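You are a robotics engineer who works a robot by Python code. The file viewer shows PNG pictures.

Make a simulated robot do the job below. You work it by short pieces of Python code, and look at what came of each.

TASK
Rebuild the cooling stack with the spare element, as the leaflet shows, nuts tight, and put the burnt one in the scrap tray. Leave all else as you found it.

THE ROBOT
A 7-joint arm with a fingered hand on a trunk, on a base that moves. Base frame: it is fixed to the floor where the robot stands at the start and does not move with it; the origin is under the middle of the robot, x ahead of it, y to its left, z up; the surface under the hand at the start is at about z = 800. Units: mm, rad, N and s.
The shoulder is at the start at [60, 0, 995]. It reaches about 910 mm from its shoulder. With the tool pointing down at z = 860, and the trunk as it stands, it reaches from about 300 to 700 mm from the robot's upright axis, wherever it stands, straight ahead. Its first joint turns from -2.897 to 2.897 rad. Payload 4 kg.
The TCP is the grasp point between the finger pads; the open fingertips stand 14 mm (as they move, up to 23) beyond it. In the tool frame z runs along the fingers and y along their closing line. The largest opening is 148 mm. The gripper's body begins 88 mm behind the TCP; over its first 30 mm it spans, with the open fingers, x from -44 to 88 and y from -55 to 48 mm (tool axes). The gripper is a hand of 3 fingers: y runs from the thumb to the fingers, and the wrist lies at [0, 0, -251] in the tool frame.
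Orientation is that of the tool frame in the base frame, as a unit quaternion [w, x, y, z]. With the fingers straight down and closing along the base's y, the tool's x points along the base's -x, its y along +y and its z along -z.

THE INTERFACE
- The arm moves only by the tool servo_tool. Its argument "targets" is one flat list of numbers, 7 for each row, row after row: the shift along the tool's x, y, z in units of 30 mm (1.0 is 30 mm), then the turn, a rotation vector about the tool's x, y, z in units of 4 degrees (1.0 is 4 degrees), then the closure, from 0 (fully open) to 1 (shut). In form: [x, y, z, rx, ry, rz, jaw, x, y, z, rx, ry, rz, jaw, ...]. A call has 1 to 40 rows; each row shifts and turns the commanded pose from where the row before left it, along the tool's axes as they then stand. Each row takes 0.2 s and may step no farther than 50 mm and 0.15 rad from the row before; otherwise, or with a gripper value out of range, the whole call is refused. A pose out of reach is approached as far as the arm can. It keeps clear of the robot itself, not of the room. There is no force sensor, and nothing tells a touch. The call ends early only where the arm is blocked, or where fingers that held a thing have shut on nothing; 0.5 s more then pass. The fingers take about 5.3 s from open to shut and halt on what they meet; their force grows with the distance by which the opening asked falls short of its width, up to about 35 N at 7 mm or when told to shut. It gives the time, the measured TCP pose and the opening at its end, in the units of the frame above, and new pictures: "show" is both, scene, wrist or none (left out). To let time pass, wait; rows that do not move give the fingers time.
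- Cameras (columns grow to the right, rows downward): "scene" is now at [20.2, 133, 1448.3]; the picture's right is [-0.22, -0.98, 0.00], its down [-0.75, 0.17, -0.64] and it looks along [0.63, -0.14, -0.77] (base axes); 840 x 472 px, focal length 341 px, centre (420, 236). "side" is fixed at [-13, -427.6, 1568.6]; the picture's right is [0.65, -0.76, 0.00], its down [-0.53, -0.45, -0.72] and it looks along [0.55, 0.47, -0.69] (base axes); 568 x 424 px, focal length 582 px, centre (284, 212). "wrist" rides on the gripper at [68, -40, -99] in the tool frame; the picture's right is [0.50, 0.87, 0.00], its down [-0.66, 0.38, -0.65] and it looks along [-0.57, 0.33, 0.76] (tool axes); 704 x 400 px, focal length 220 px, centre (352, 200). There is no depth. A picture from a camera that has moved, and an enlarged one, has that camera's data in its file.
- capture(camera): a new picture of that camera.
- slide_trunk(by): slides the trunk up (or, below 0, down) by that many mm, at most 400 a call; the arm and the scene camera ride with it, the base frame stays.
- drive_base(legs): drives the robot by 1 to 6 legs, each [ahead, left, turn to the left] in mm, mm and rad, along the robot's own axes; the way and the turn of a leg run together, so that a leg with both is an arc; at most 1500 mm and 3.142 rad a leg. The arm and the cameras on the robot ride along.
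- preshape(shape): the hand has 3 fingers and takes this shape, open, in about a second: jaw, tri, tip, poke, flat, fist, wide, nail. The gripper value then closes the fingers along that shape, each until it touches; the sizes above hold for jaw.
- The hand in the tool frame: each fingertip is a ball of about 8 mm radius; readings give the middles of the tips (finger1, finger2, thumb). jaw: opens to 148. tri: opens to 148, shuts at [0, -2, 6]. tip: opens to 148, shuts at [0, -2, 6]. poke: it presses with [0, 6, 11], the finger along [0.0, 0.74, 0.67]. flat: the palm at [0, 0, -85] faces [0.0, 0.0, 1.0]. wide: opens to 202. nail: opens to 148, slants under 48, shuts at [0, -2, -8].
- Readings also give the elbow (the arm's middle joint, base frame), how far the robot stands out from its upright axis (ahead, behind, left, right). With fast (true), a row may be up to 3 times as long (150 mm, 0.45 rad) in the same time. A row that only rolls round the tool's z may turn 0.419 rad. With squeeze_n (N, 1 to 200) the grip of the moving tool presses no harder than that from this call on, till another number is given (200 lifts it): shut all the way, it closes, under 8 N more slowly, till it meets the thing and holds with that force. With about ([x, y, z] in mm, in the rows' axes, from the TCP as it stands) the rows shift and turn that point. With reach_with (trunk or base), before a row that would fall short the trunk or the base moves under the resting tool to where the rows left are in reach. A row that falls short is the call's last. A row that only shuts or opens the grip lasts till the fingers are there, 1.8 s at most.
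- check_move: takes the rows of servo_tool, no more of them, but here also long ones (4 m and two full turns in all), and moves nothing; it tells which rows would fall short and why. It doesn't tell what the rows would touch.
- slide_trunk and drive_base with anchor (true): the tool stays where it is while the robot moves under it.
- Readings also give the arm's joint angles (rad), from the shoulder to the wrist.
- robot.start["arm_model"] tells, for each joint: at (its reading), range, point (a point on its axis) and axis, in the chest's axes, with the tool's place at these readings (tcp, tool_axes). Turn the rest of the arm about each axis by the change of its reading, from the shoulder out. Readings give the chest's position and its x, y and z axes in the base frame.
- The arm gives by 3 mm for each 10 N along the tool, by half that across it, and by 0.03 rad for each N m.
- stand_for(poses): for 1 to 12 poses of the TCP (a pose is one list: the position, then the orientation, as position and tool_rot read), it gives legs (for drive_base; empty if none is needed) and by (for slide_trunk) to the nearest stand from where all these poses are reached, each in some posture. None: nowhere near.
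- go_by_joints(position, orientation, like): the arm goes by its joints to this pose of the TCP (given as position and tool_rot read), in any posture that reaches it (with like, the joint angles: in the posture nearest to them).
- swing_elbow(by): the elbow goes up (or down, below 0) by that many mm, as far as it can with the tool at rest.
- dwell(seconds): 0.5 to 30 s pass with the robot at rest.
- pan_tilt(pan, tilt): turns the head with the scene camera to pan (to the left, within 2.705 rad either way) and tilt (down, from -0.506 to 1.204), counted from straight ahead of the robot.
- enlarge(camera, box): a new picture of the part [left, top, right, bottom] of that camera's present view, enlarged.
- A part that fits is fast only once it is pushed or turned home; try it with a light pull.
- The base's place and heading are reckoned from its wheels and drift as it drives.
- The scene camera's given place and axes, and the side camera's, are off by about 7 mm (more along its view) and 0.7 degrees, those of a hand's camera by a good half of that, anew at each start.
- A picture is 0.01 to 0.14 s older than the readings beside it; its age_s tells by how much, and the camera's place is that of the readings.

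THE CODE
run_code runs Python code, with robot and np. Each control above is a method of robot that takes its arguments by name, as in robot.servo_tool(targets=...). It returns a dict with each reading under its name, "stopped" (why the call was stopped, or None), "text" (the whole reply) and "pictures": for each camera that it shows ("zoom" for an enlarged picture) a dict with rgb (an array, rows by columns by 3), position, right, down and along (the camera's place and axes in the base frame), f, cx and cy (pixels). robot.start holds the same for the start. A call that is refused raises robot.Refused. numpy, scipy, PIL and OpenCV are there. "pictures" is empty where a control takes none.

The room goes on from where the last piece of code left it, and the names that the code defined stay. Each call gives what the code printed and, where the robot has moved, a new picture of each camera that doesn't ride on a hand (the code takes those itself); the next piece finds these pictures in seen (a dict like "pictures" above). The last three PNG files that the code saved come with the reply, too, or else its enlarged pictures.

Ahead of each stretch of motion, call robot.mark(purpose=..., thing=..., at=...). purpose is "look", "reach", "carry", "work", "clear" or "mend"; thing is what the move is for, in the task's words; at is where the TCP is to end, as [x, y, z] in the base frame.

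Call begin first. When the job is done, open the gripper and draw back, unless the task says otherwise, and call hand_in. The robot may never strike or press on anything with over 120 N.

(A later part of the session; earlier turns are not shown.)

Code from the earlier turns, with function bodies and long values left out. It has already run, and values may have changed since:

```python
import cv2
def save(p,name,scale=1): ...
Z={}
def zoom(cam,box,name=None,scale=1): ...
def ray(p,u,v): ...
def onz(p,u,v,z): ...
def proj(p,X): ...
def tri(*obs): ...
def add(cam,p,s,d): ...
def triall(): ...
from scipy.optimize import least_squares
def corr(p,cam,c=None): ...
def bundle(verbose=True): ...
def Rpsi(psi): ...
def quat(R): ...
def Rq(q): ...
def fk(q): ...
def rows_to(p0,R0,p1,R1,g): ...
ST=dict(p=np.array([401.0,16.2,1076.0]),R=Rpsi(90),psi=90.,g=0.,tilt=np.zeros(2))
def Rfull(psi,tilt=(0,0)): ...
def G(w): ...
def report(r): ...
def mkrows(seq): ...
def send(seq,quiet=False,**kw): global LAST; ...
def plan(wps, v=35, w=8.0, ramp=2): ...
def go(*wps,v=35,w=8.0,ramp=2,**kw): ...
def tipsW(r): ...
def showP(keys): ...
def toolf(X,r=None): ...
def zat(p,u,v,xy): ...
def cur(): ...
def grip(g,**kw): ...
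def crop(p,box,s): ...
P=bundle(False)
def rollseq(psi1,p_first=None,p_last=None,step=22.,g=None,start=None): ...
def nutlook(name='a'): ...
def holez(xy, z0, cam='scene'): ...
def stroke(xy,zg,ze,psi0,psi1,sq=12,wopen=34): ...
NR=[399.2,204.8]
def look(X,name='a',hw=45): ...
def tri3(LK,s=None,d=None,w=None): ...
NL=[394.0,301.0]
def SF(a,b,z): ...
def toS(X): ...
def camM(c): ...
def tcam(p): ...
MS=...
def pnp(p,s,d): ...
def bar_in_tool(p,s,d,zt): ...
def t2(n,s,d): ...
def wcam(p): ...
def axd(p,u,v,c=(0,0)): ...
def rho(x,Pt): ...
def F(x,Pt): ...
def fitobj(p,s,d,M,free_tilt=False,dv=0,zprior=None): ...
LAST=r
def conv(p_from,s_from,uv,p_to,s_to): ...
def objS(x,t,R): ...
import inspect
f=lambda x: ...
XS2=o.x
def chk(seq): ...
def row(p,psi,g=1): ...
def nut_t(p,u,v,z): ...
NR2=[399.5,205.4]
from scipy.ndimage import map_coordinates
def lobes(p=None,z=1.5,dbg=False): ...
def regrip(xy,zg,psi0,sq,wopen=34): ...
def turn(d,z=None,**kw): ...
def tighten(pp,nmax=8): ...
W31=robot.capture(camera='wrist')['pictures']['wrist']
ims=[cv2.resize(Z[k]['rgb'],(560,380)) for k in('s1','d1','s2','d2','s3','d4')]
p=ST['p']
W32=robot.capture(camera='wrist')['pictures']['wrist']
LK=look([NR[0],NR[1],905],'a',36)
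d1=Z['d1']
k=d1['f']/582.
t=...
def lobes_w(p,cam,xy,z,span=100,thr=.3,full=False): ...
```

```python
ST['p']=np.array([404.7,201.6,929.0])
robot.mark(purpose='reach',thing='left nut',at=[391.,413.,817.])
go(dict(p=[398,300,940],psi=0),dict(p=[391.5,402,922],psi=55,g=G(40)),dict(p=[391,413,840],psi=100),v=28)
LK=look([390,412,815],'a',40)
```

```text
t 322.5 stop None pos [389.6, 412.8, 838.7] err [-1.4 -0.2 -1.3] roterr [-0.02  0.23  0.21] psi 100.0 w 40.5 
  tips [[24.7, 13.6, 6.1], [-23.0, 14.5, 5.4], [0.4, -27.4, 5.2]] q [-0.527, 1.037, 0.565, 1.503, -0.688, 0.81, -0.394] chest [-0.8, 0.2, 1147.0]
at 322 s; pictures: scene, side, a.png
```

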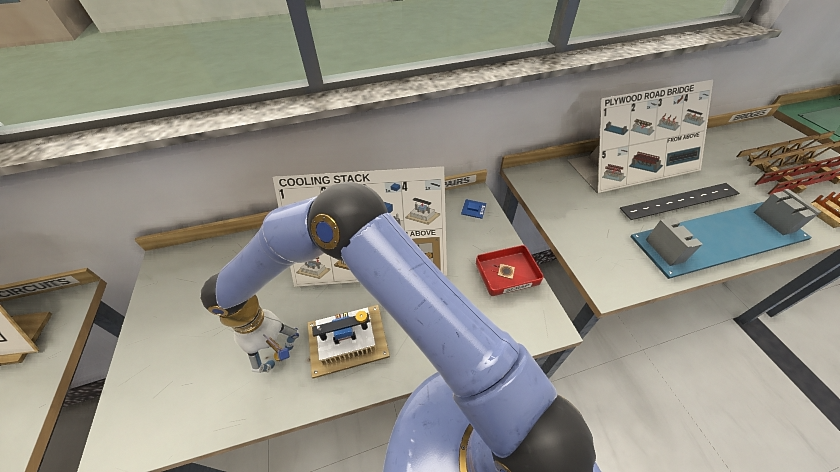

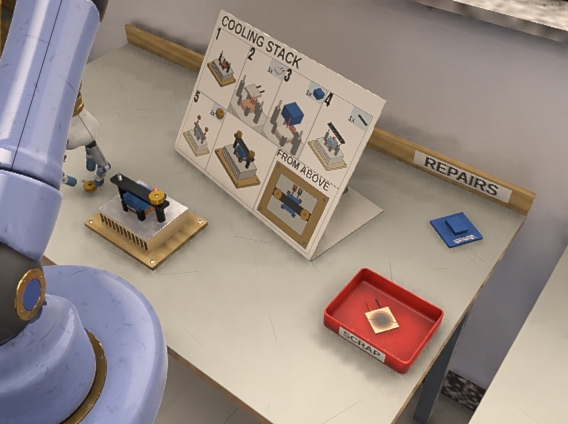

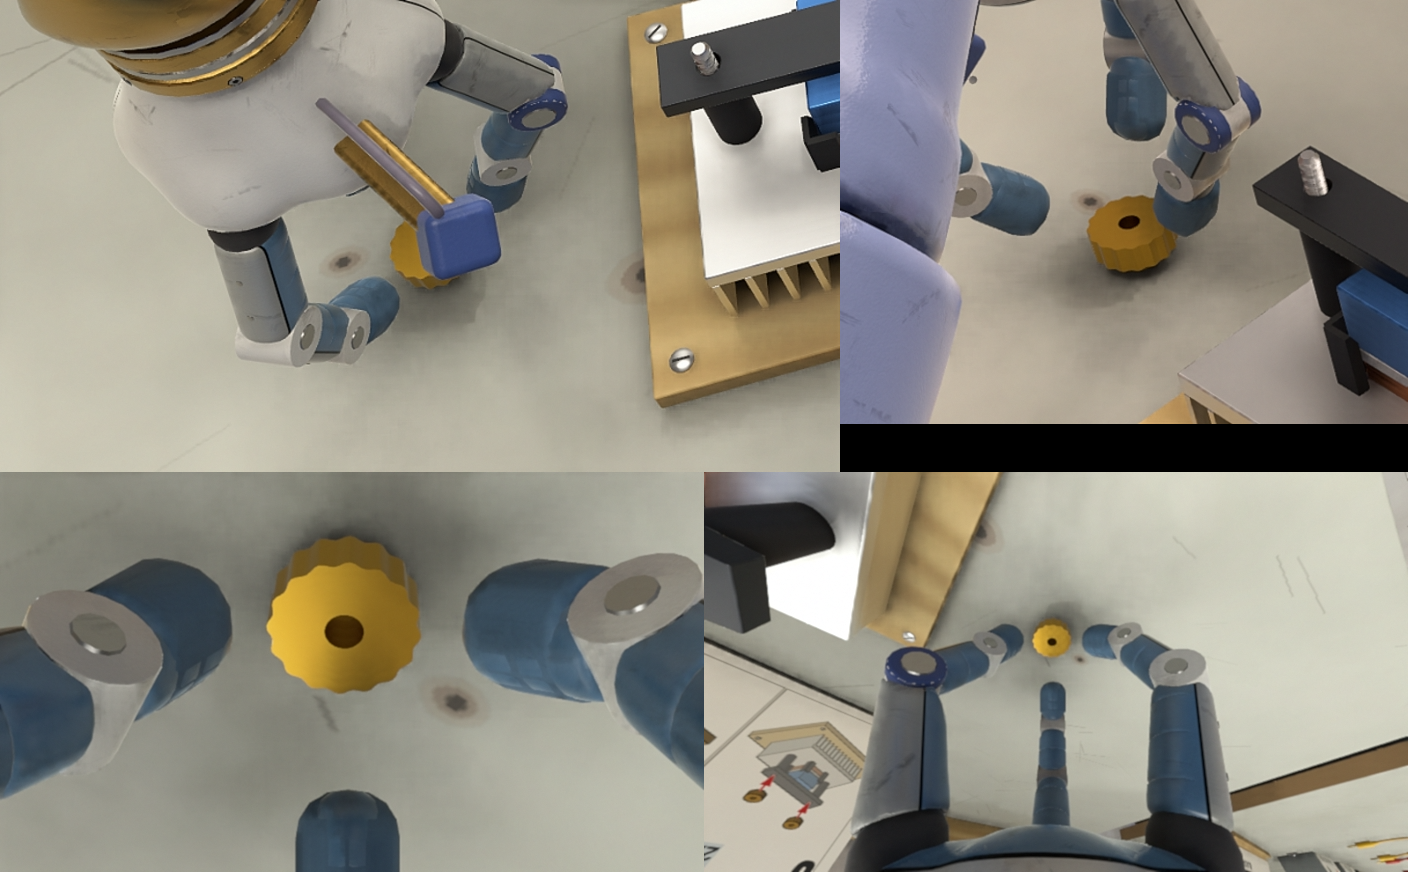

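```python
n=nut_t(LK[2],344,632,25.2);print(n,np.linalg.norm(nut_t(LK[2],266.5,632,25.2)-nut_t(LK[2],420.5,632,25.2)))
dlt=ST['R']@np.r_[n[:2]-[.43,.24],0];print(dlt)
q=ST['p']+dlt;q[2]=817.0
go(dict(p=q),v=7)
LK=look([390,412,815],'a',40)
```

```text
[ 1.193 -1.998 25.2  ] 25.985960548488055
[-0.363 -2.337  0.   ]
t 324.0 stop None pos [390.5, 410.6, 817.0] err [-0.1 -0.1  0. ] roterr [0.08 0.35 0.1 ] psi 100.0 w 40.5 
  tips [[24.7, 13.6, 6.1], [-23.0, 14.5, 5.4], [0.4, -27.4, 5.2]] q [-0.536, 1.079, 0.543, 1.494, -0.702, 0.773, -0.389] chest [-0.6, 0.1, 1147.0]
at 324 s; pictures: scene, side, a.png
```

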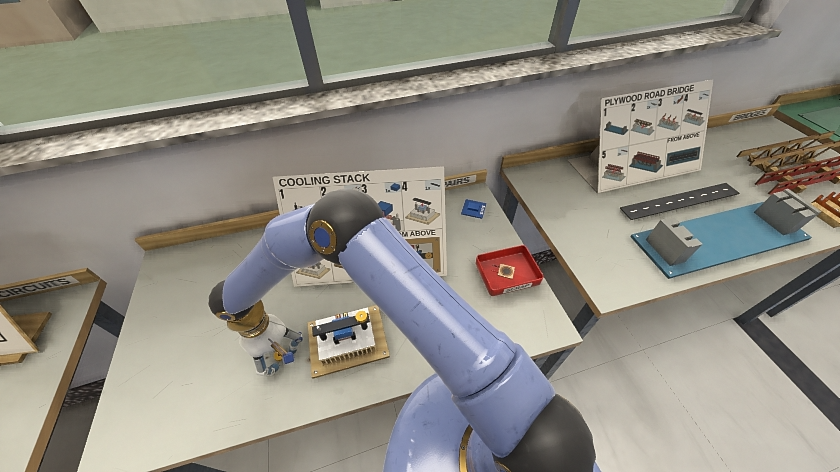

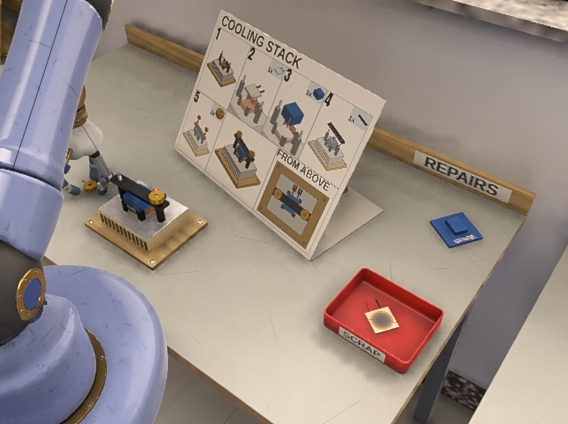

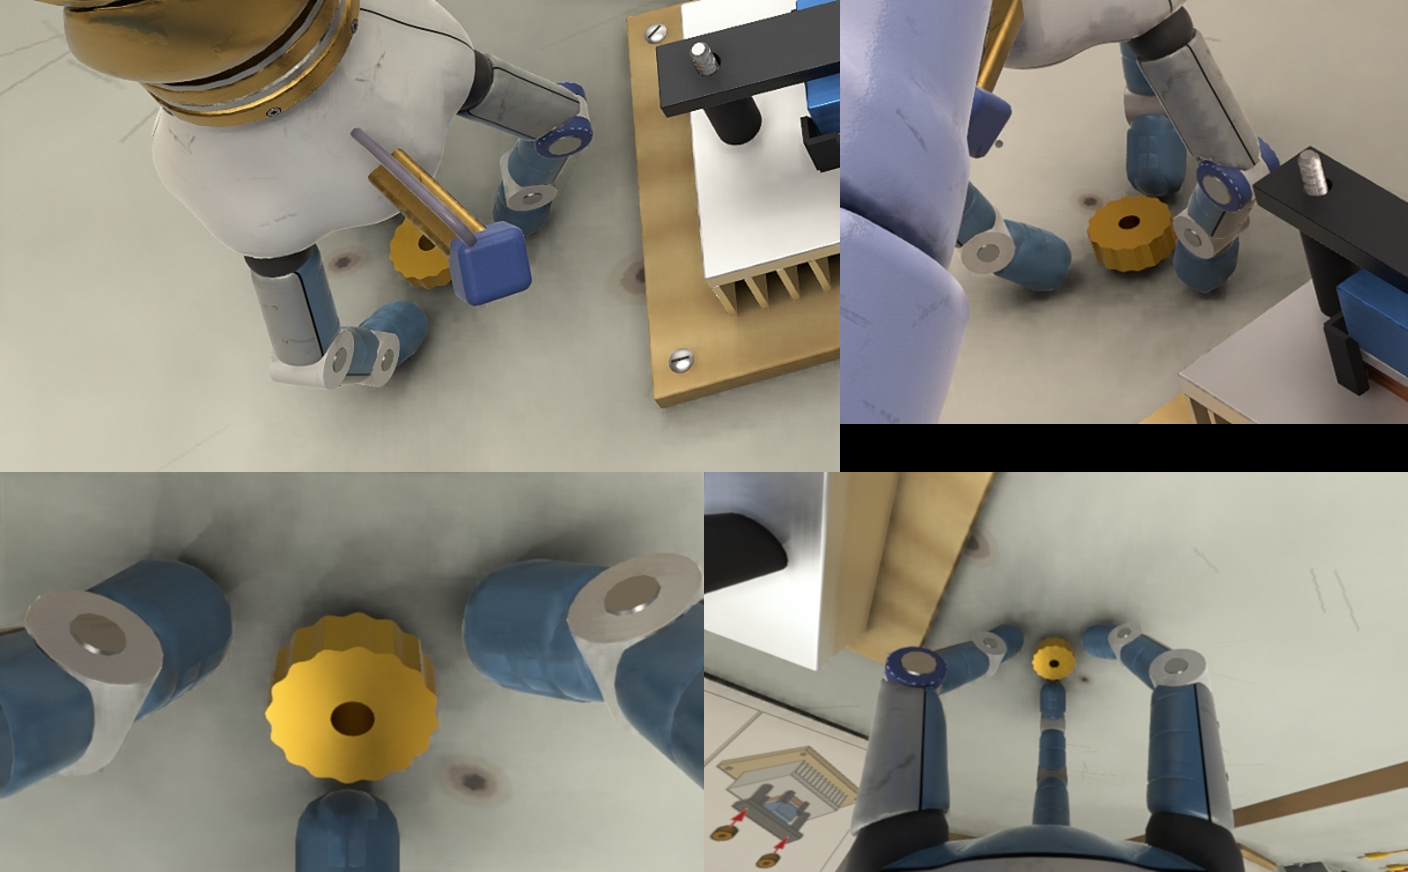

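```python
r=grip(1,squeeze_n=8)
LK=look([390,412,815],'a',40);lobes(LK[2])
seq=[row([NL[0],NL[1]+50,940],184)]+[row([NL[0],NL[1],906],ps) for ps in np.r_[200,np.linspace(255,-125,18)]]
print(chk(seq))
```

```text
t 325.6 stop None pos [390.5, 410.6, 816.9] err [-0.1 -0.1 -0.1] roterr [0.08 0.35 0.1 ] psi 100.0 w 21.6 
  tips [[16.1, 8.8, 4.3], [-16.2, 10.1, 4.9], [-0.1, -17.8, 6.8]] q [-0.536, 1.079, 0.543, 1.494, -0.702, 0.773, -0.387] chest [-0.6, 0.1, 1147.0]
psi 100.0 centre [1.23 0.58] r 12.59 amp 0.35 rel 19.3 abs 13.2
every row is in reach
fingertips at the last pose, as now bent (base frame): [[401.0, 284.0, 900.0], [374.0, 302.0, 900.0], [403.0, 315.0, 899.0]]
at 326 s; pictures: scene, side, a.png
```

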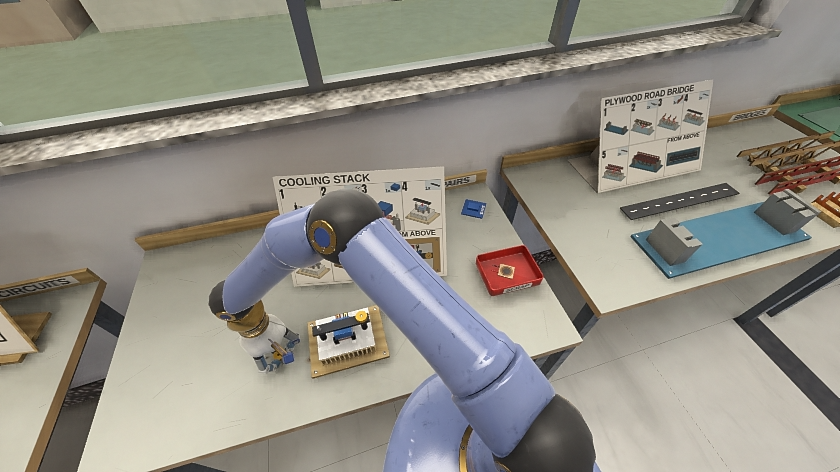

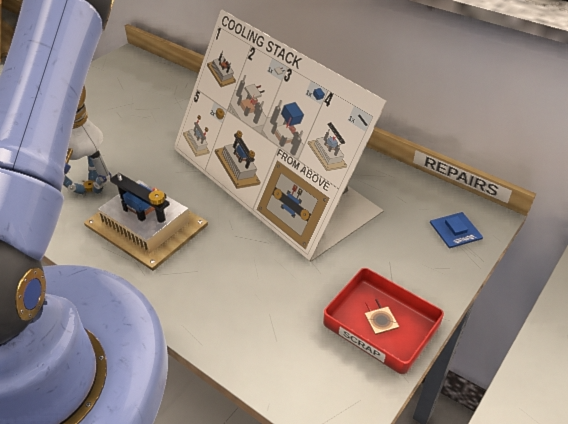

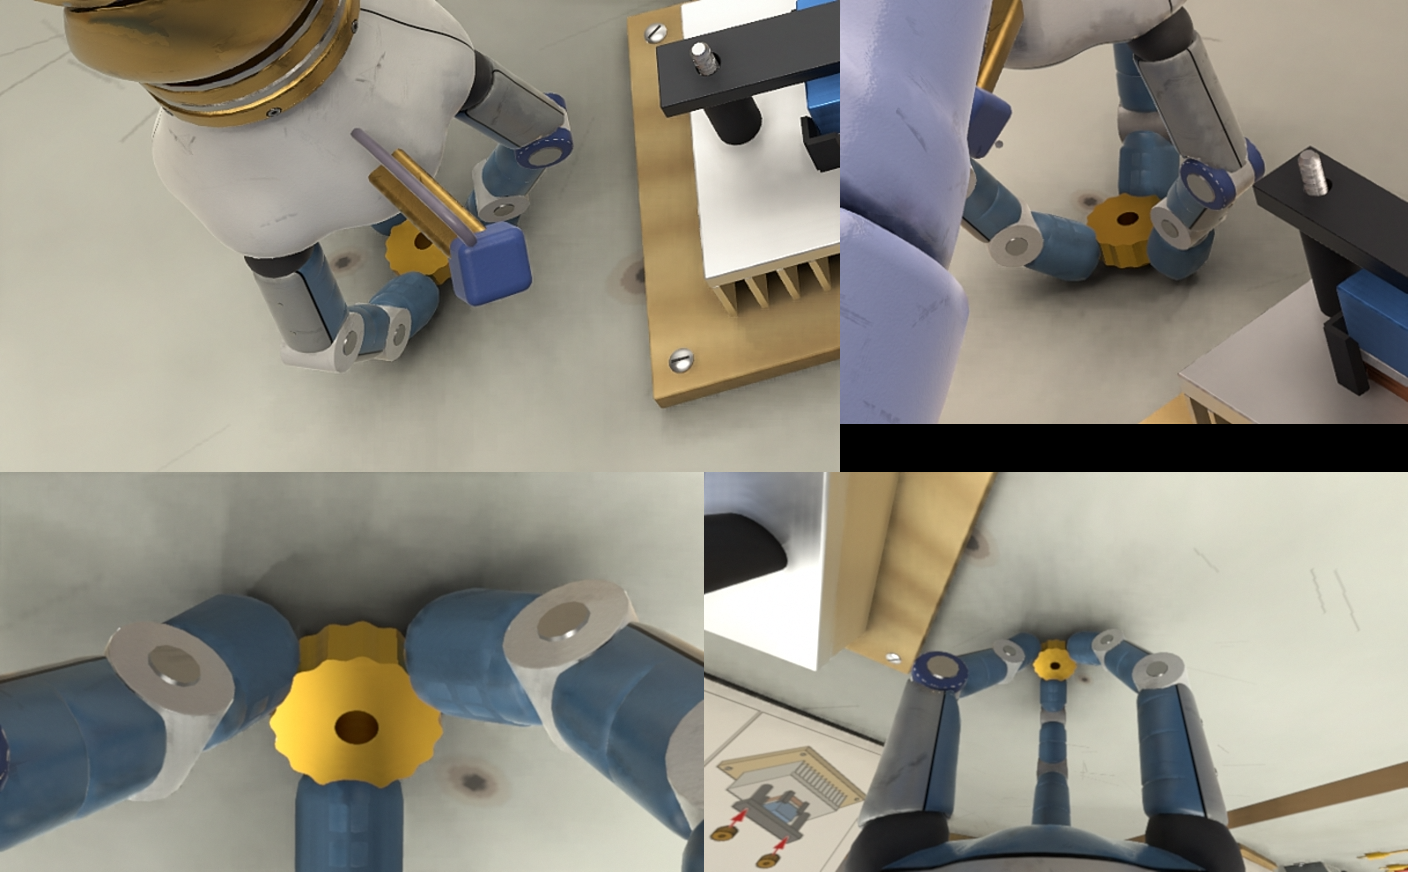

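```python
NL2=[394.6,301.6]
robot.mark(purpose='carry',thing='left nut',at=[*NL2,907.])
go(dict(p=[390.6,410.5,850],psi=112,v=12),dict(p=[392,385,926],psi=170),dict(p=[NL2[0],NL2[1]+3,934],psi=240),dict(p=[*NL2,921],psi=250,v=10),v=25,squeeze_n=12)
LK=look([NL[0],NL[1],905],'a',36)
W33=robot.capture(camera='wrist')['pictures']['wrist'];save(W33,'w.png',2.4)
```

```text
t 330.6 stop None pos [393.7, 300.7, 919.7] err [-0.9 -0.9 -1.3] roterr [-0.24  0.62  0.08] psi 250.0 w 20.0 
  tips [[16.7, 9.0, 6.4], [-16.2, 10.1, 4.9], [-0.1, -17.8, 6.8]] q [0.07, 1.012, 1.145, 1.861, -1.075, 1.065, -2.833] chest [-0.6, 0.0, 1147.0]
at 331 s; pictures: scene, side, a.png, w.png
```

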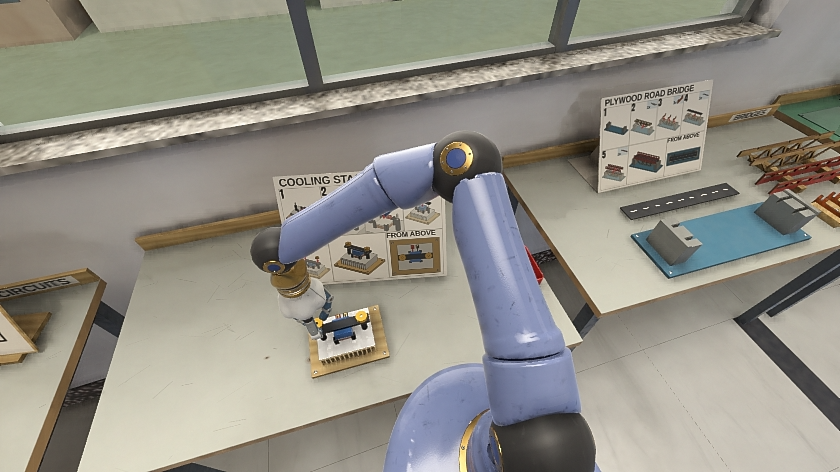

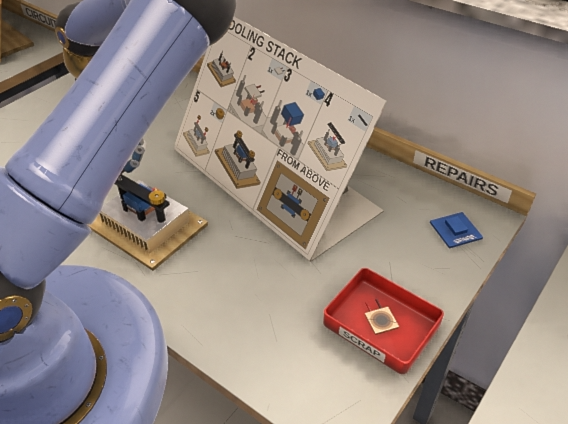

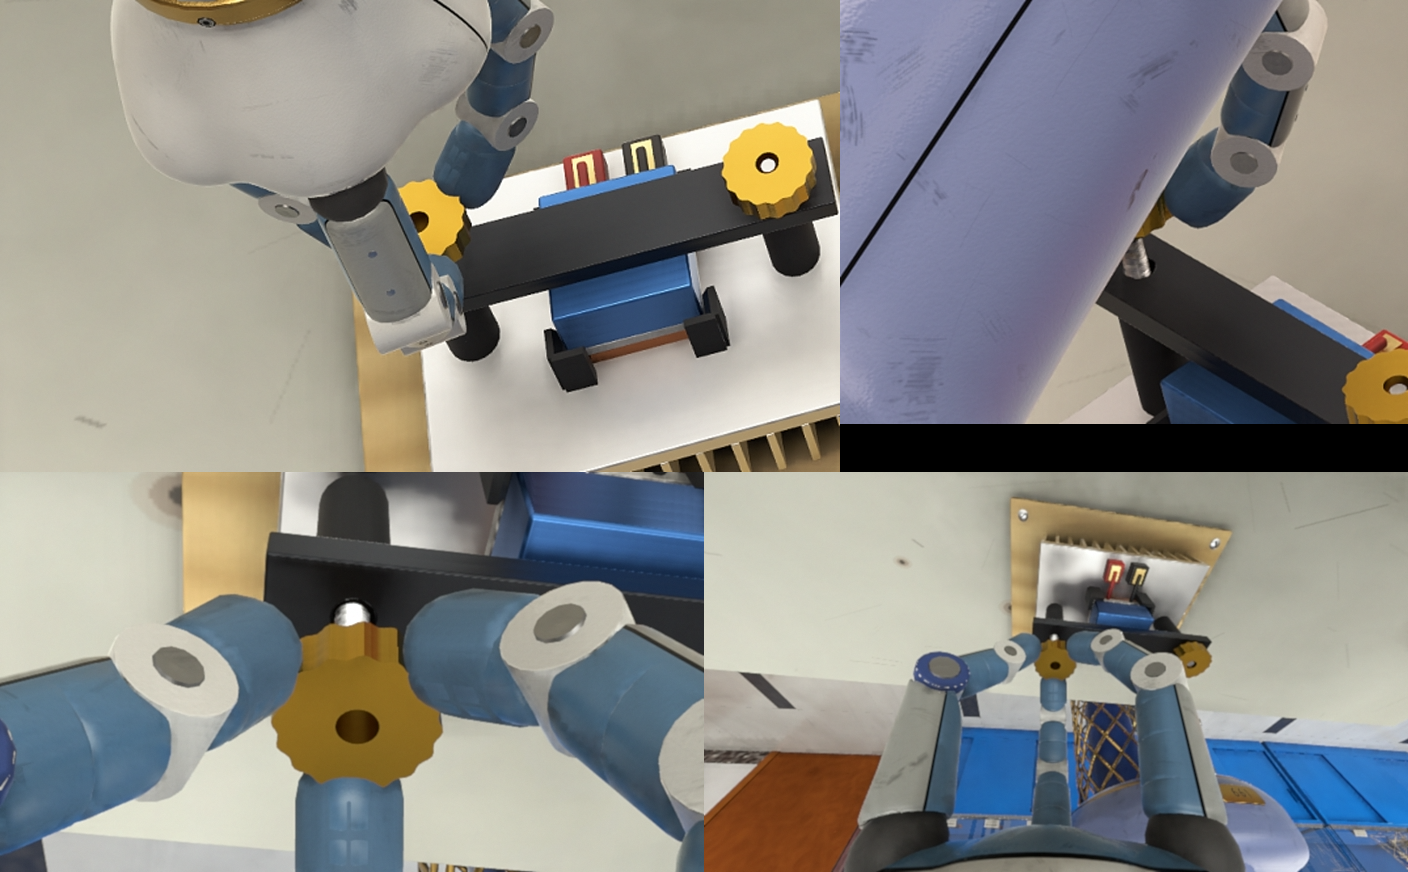

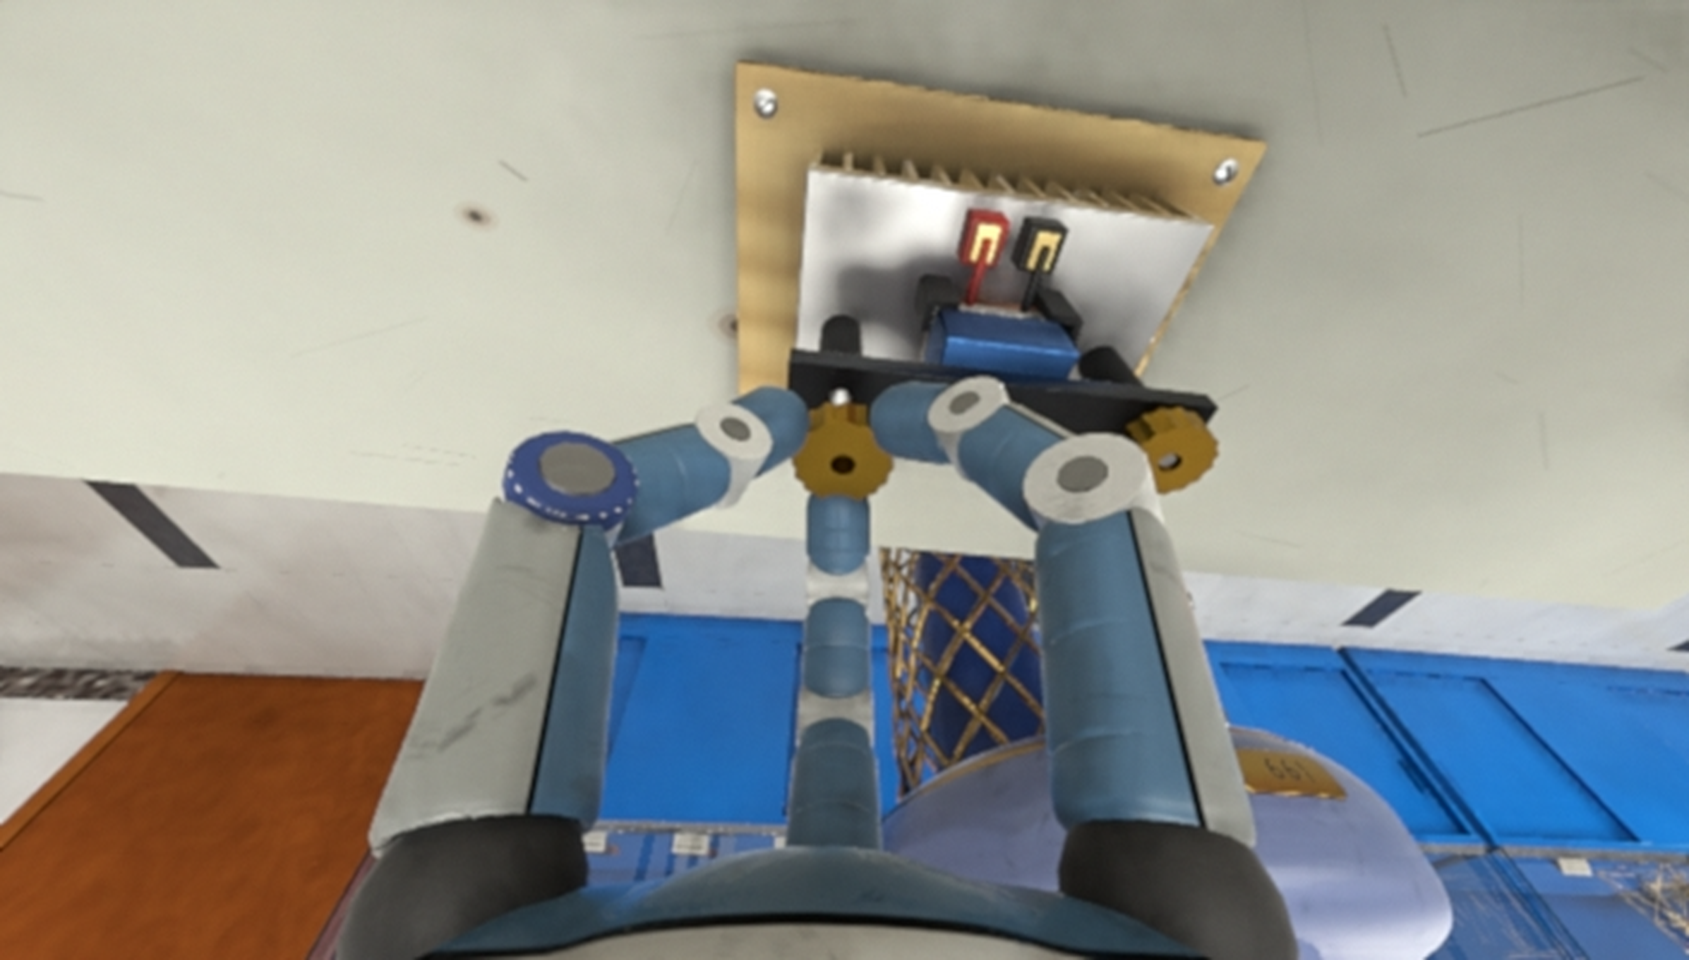

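```python
MS['nR']=(0,-48.15,901.3)
c,t,R=pnp(W33,2.4,dict(hsBL=(808,167),hsBR=(1214,226),scBL=(766,102),scBR=(1225,171),bBL=(736,64),bBR=(1267,144),nR=(1170,460)))
uvw=conv(LK[2],1,(357.5,726.5-472),W33,1)
c0=corr(corr(LK[0],'scene'),None,XS2)
off=np.array([767,162.5])-proj(c0,SF(*MS['nR']));print('off',off)
X=tri((c,*uvw),(c0,*(np.array([418,221.5])-off)));print(X,toS(X[0]))
for z in(887,900,916,917,918,919): print(z,proj(c0,SF(0,48.15,z))+off, conv(W33,1,proj(c,SF(0,48.15,z)),LK[2],1))
lobes(LK[2])
```

```text
pnp res 2.2 TCP(S) [  0.   48.  920.4] cmd(S) [  0.9  48.8 921. ] roterr [0.06 0.4  0.05]
off [-0.786 -0.959]
(array([393.802, 299.413, 917.74 ]), [0.09330131352563892, 0.0933013135258405]) [ -0.015  46.68  917.74 ]
887 [438.716 271.536] [350.986 143.522]
900 [427.729 251.36 ] [350.009 185.728]
916 [413.802 225.787] [348.611 246.173]
917 [412.916 224.16 ] [348.515 250.316]
918 [412.029 222.531] [348.418 254.505]
919 [411.139 220.898] [348.32  258.743]
psi 250.0 centre [1.44 0.59] r 12.43 amp 0.34 rel 19.2 abs 5.8
at 331 s; pictures: none, as the robot has not moved
```

```python
NL2=[394.55,302.85]
go(dict(p=[*NL2,918.5],v=1.5),dict(p=[*NL2,908.0]),v=2)
LK=look([NL[0],NL[1],905],'a',36);lobes(LK[2])
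print(holez(P['nutL'][:2],905,'scene'),holez(P['nutR'][:2],901,'scene'))
```

```text
t 333.1 stop None pos [393.6, 301.8, 907.2] err [-0.9 -1.1 -0.8] roterr [-0.26  0.51  0.08] psi 250.0 w 21.3 
  tips [[16.0, 8.7, 4.8], [-15.6, 8.4, 4.7], [-0.3, -15.8, 5.0]] q [0.054, 1.03, 1.121, 1.861, -1.096, 1.044, -2.817] chest [-0.6, -0.1, 1147.0]
psi 250.0 centre [0.85 1.08] r 12.53 amp 0.32 rel 18.8 abs 6.2
None [398.82 204.1  899.77]
at 333 s; pictures: scene, side, a.png
```

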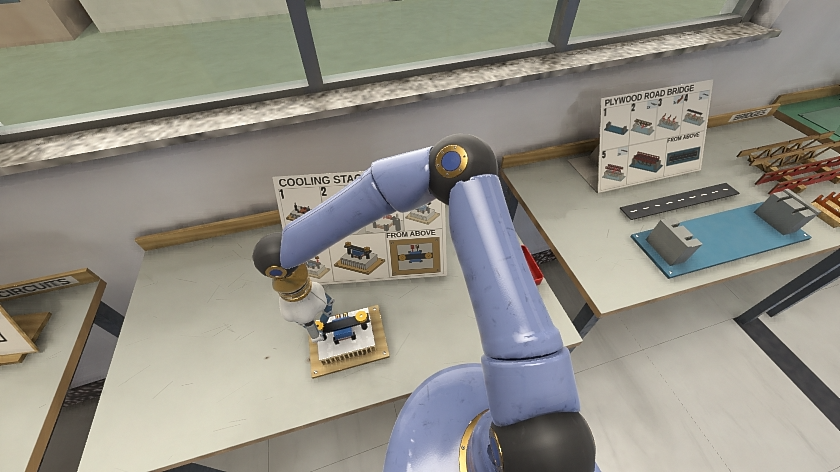

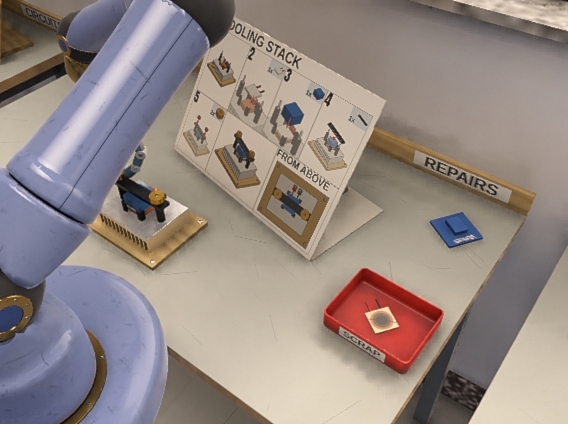

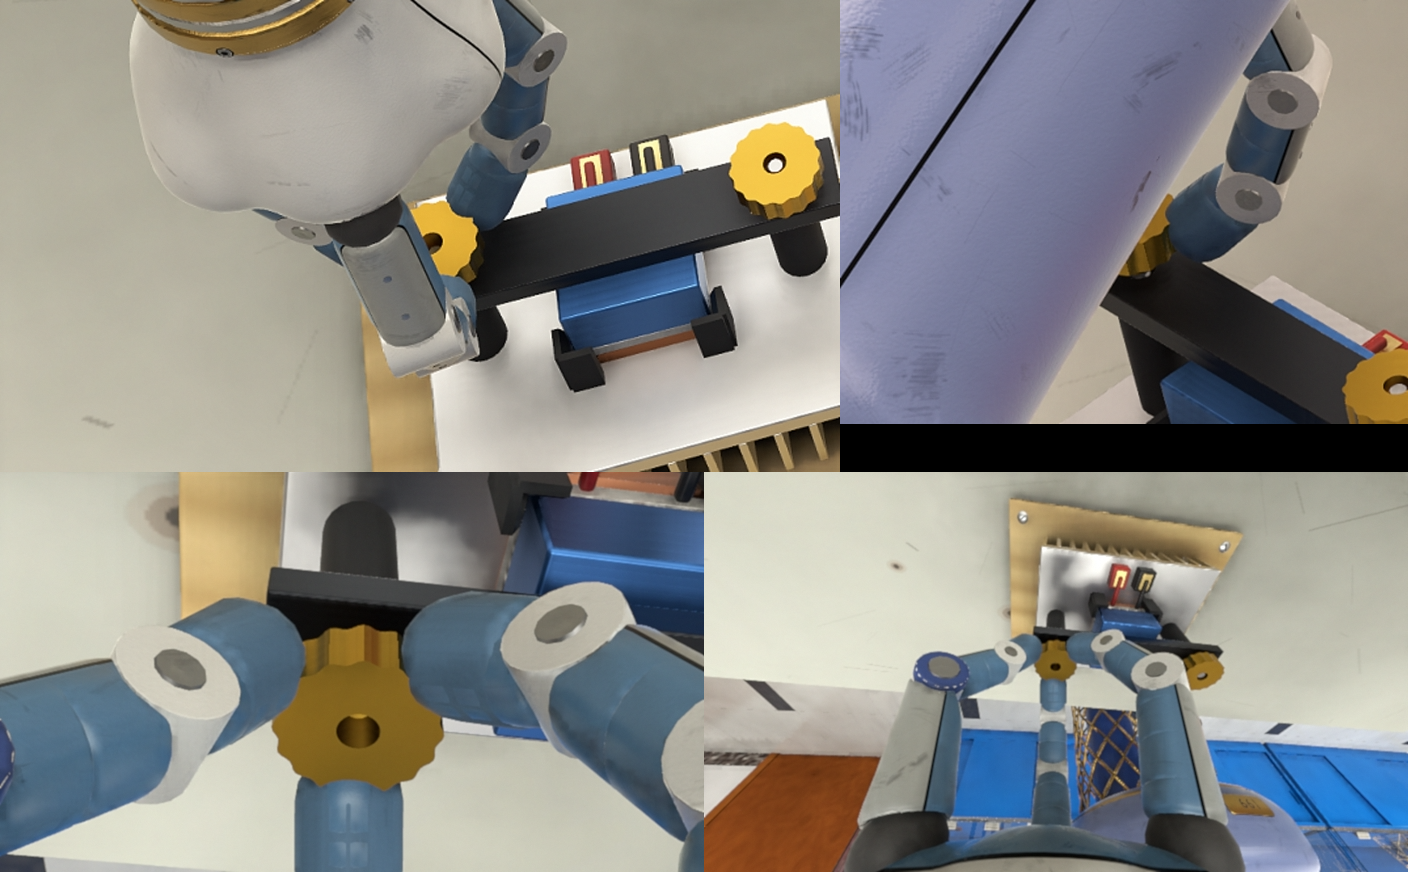

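```python
NL2=[394.4,301.9]
robot.mark(purpose='work',thing='left nut',at=[*NL2,904.])
r=send(rollseq(-125,p_first=[*NL2,907.2],p_last=[*NL2,906.9],step=18))
LK=look([NL[0],NL[1],905],'a',36);lobes(LK[2])
print(holez(P['nutL'][:2],905,'side'),holez(P['nutL'][:2],904,'scene'))
```

```text
t 337.9 stop None pos [394.2, 301.6, 906.8] err [-0.2 -0.3 -0.1] roterr [ 0.07  0.22 -0.38] psi -125.0 w 21.4 
  tips [[14.8, 9.6, 5.1], [-15.6, 8.4, 4.7], [-0.3, -15.8, 5.0]] q [-0.974, 0.66, -0.307, 1.869, 0.312, 0.66, 2.667] chest [-0.5, 0.1, 1146.5]
psi -125.0 centre [0.24 0.88] r 12.56 amp 0.32 rel 18.1 abs 14.4
None [393.7  300.55 902.74]
at 338 s; pictures: scene, side, a.png
```

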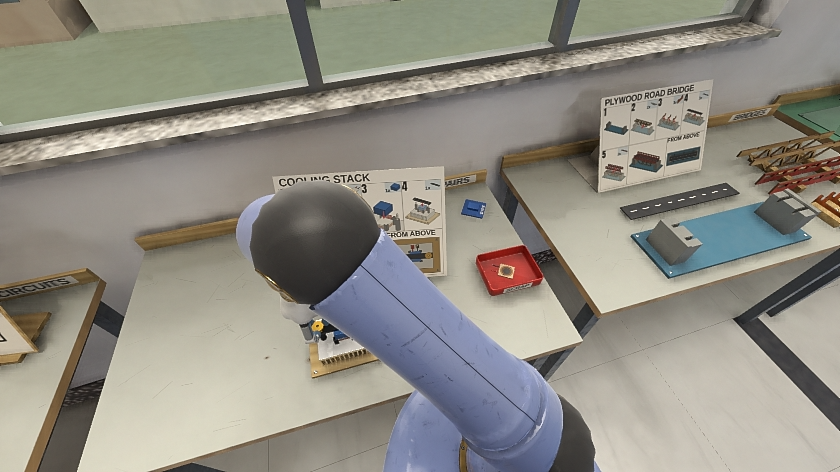

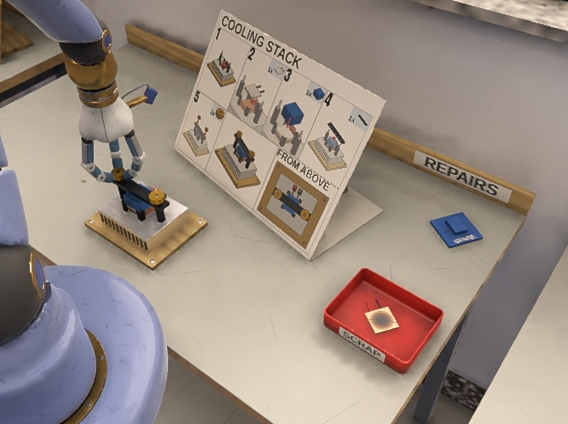

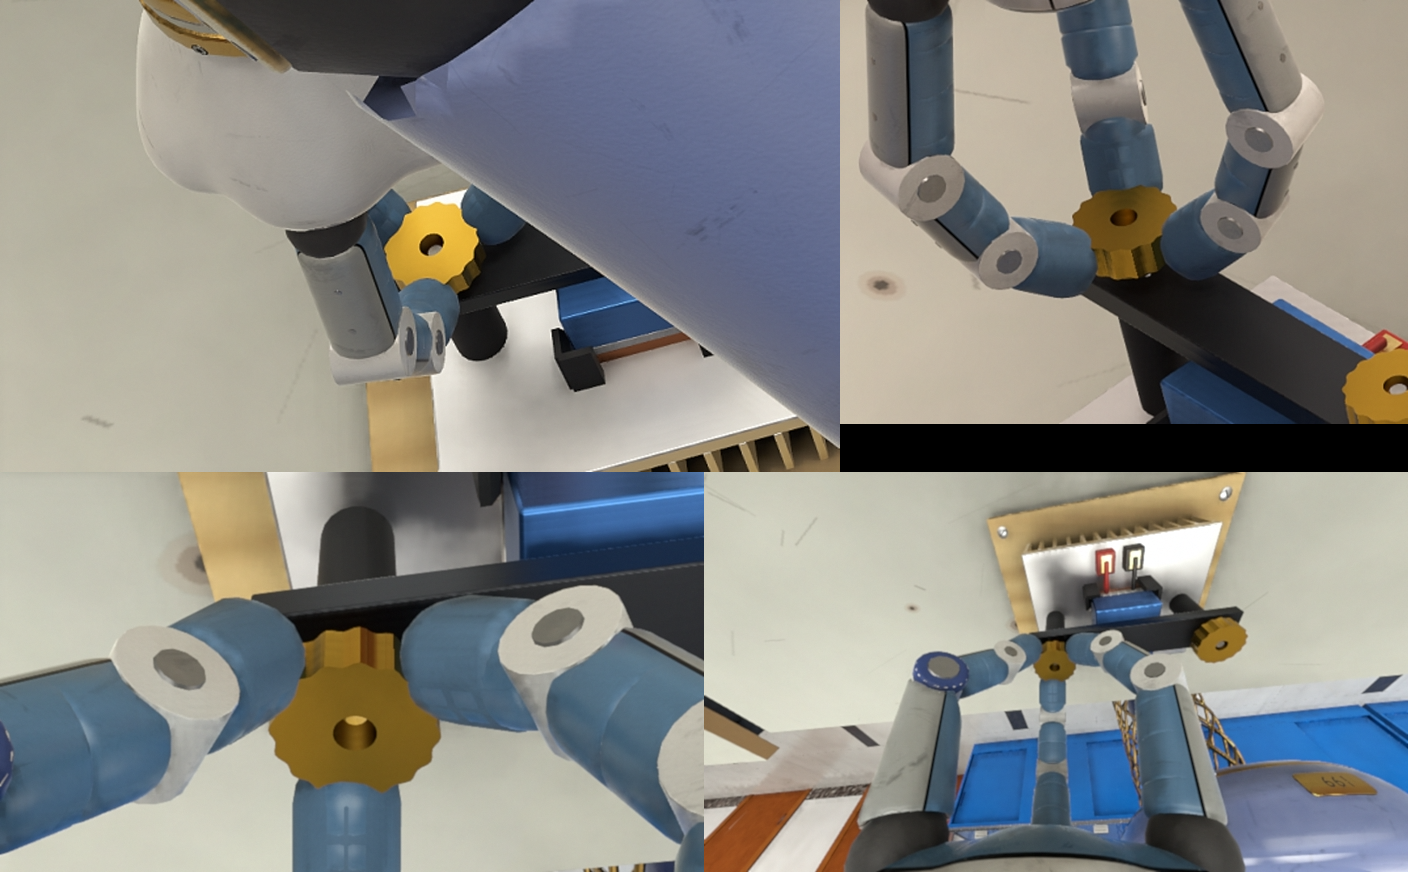

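```python
print(zat(corr(LK[1],'side'),1124-840,217.2,P['nutL'][:2]))
print(chk([row([*NL2,906],ps) for ps in np.r_[np.linspace(-100,256,16),np.linspace(230,-138,16)[:13]]]))
for zg,ze in((907.2,906.1),(906.1,905.0)):
    regrip(NL2,zg,255,12);lobes()
    r=send(rollseq(-137,p_first=[*NL2,zg-.5],p_last=[*NL2,ze]));assert not r['stopped'];lobes()
    print(holez(P['nutL'][:2],ze-2.7,'side'),holez(P['nutL'][:2],ze-4,'scene'))
LK=look([NL[0],NL[1],905],'a',36)
```

```text
[393.568 300.872 904.496]
every row is in reach
fingertips at the last pose, as now bent (base frame): [[411.0, 300.0, 900.0], [383.0, 287.0, 900.0], [386.0, 316.0, 900.0]]
t 344.5 stop None pos [393.5, 300.4, 907.3] err [-0.9 -1.5  0.1] roterr [-0.31  0.27 -0.06] psi 255.0 w 20.3 
  tips [[16.2, 8.7, 6.0], [-16.6, 8.8, 6.1], [-0.2, -17.1, 4.9]] q [0.065, 1.049, 1.14, 1.868, -1.124, 1.061, -2.885] chest [-0.7, -0.1, 1146.9]
psi 255.0 centre [0.63 0.06] r 12.49 amp 0.33 rel 15.6 abs 14.4
t 349.3 stop None pos [394.1, 301.4, 905.9] err [-0.3 -0.5 -0.2] roterr [0.29 0.37 0.23] psi -137.0 w 19.4 
  tips [[17.1, 8.9, 6.3], [-15.2, 8.4, 5.8], [-0.4, -16.0, 5.5]] q [-1.007, 0.67, -0.349, 1.869, 0.36, 0.667, 2.826] chest [-0.6, -0.1, 1146.4]
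psi -137.0 centre [1.58 0.56] r 12.52 amp 0.34 rel 10.6 abs 9.9
None None
t 356.1 stop None pos [394.2, 300.7, 905.6] err [-0.2 -1.2 -0.5] roterr [ 0.13  0.1  -0.29] psi 255.0 w 20.7 
  tips [[16.4, 8.6, 5.5], [-15.3, 9.1, 6.0], [0.6, -16.7, 4.9]] q [0.059, 1.037, 1.126, 1.871, -1.117, 1.042, -2.885] chest [-0.5, 0.5, 1147.7]
psi 255.0 centre [-0.58  1.11] r 12.68 amp 0.33 rel 19.6 abs 10.4
t 360.7 stop None pos [393.9, 301.6, 904.3] err [-0.5 -0.3 -0.7] roterr [ 0.03  0.36 -0.65] psi -137.0 w 21.0 
  tips [[15.4, 7.1, 6.1], [-15.8, 10.2, 5.5], [-0.6, -16.1, 5.0]] q [-1.025, 0.682, -0.374, 1.869, 0.391, 0.667, 2.813] chest [0.3, 0.4, 1148.7]
psi -137.0 centre [-0.74  1.39] r 12.65 amp 0.35 rel 16.3 abs 4.2
None None
at 361 s; pictures: scene, side, a.png
```

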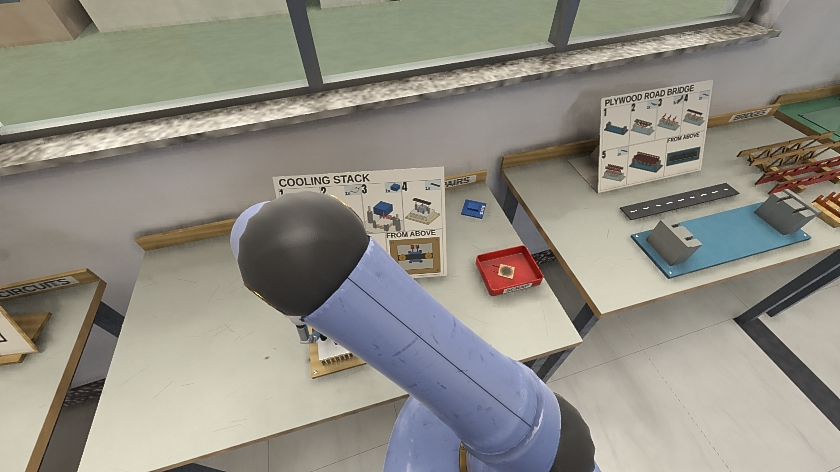

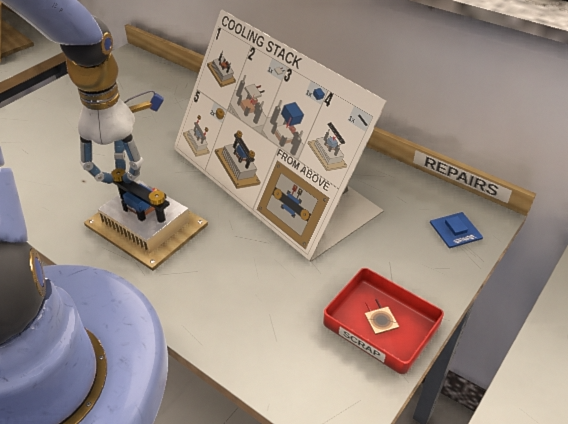

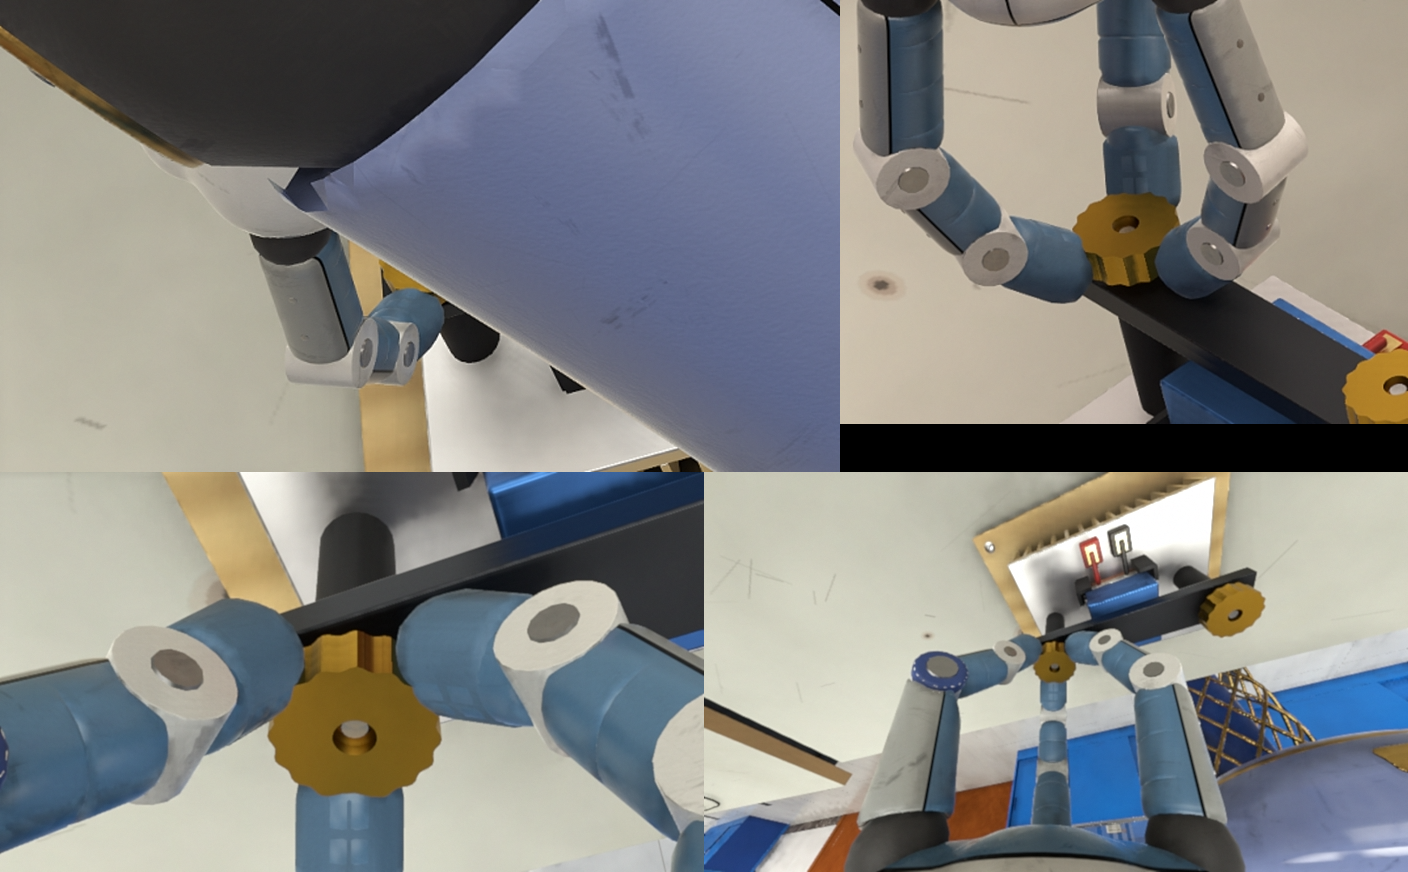

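```python
print(zat(corr(LK[1],'side'),1126-840,223.5,P['nutL'][:2]))
W34=zoom('wrist',[250,0,600,200],'w',2.4)
```

```text
[393.645 300.829 902.41 ]
at 361 s; pictures: w.png
```

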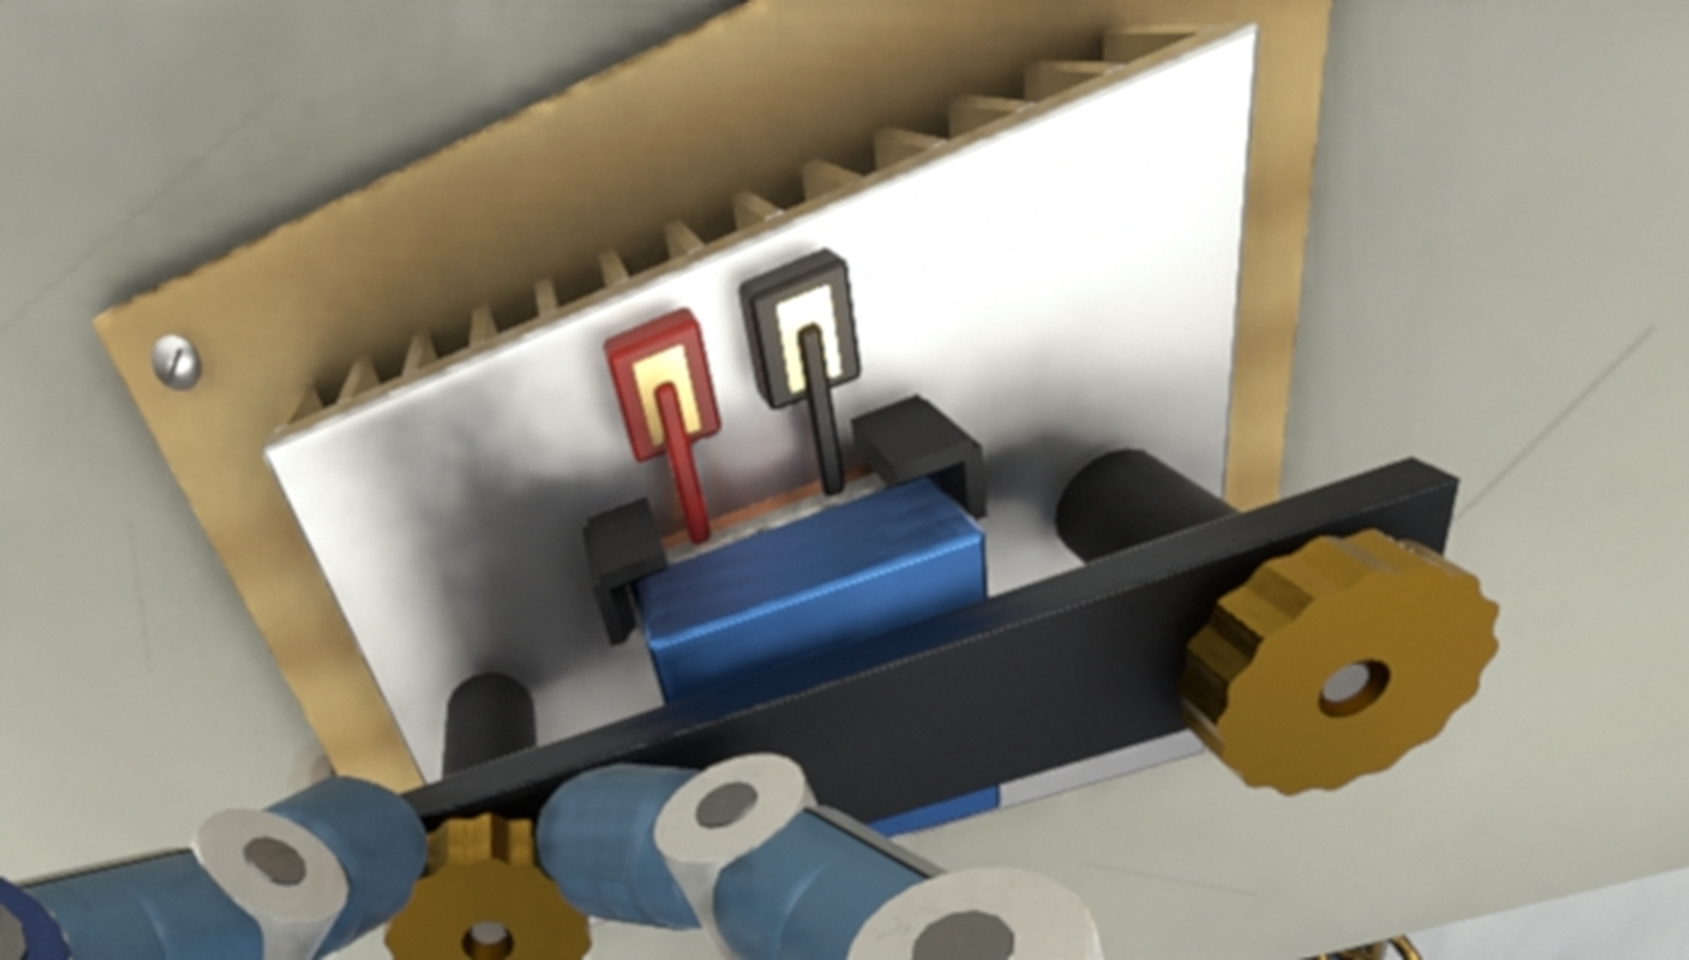

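```python
MS['nL']=(0,48.15,902.4)
c,t,R=pnp(W34,2.4,dict(hsBL=(266,452),hsBR=(1257,26),scBL=(177,362),bBL=(94,323),nR=(1354,689),nL=(488,941)))
```

```text
pnp res 2.0 TCP(S) [  1.1  48.7 903.1] cmd(S) [  0.7  49.1 905. ] roterr [ 0.26  0.51 -0.65]
at 361 s; pictures: none, as the robot has not moved
```

```python
NL2=[393.6,301.5]
regrip(NL2,905.4,257,20);lobes()
r=send(rollseq(-88,p_first=[*NL2,904.9],p_last=[*NL2,904.5]));lobes()
LK=look([NL[0],NL[1],905],'a',36)
print(holez(P['nutL'][:2],901.5,'side'),holez(P['nutL'][:2],900,'scene'))
```

```text
t 368.1 stop None pos [391.9, 301.0, 903.5] err [-1.7 -0.5 -1.9] roterr [-0.28  0.61 -0.1 ] psi 257.0 w 21.9 
  tips [[14.9, 10.6, 5.3], [-13.3, 9.3, 6.2], [-0.9, -16.6, 5.1]] q [0.056, 1.042, 1.121, 1.869, -1.115, 1.044, -2.923] chest [0.3, 0.1, 1148.7]
psi 257.0 centre [ 0.44 -0.14] r 12.68 amp 0.29 rel 5.1 abs 4.4
t 372.0 stop None pos [392.2, 299.0, 903.5] err [-1.4 -2.5 -1. ] roterr [-0.12  0.23 -0.28] psi -88.0 w 21.0 
  tips [[15.7, 7.7, 5.1], [-13.0, 10.1, 6.3], [-0.1, -18.0, 4.9]] q [-0.869, 0.653, -0.171, 1.876, 0.178, 0.63, 2.126] chest [0.0, -0.1, 1148.7]
psi -88.0 centre [ 0.91 -1.37] r 12.75 amp 0.29 rel 19.9 abs 4.6
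[393.46 300.93 901.27] None
at 372 s; pictures: scene, side, a.png
```

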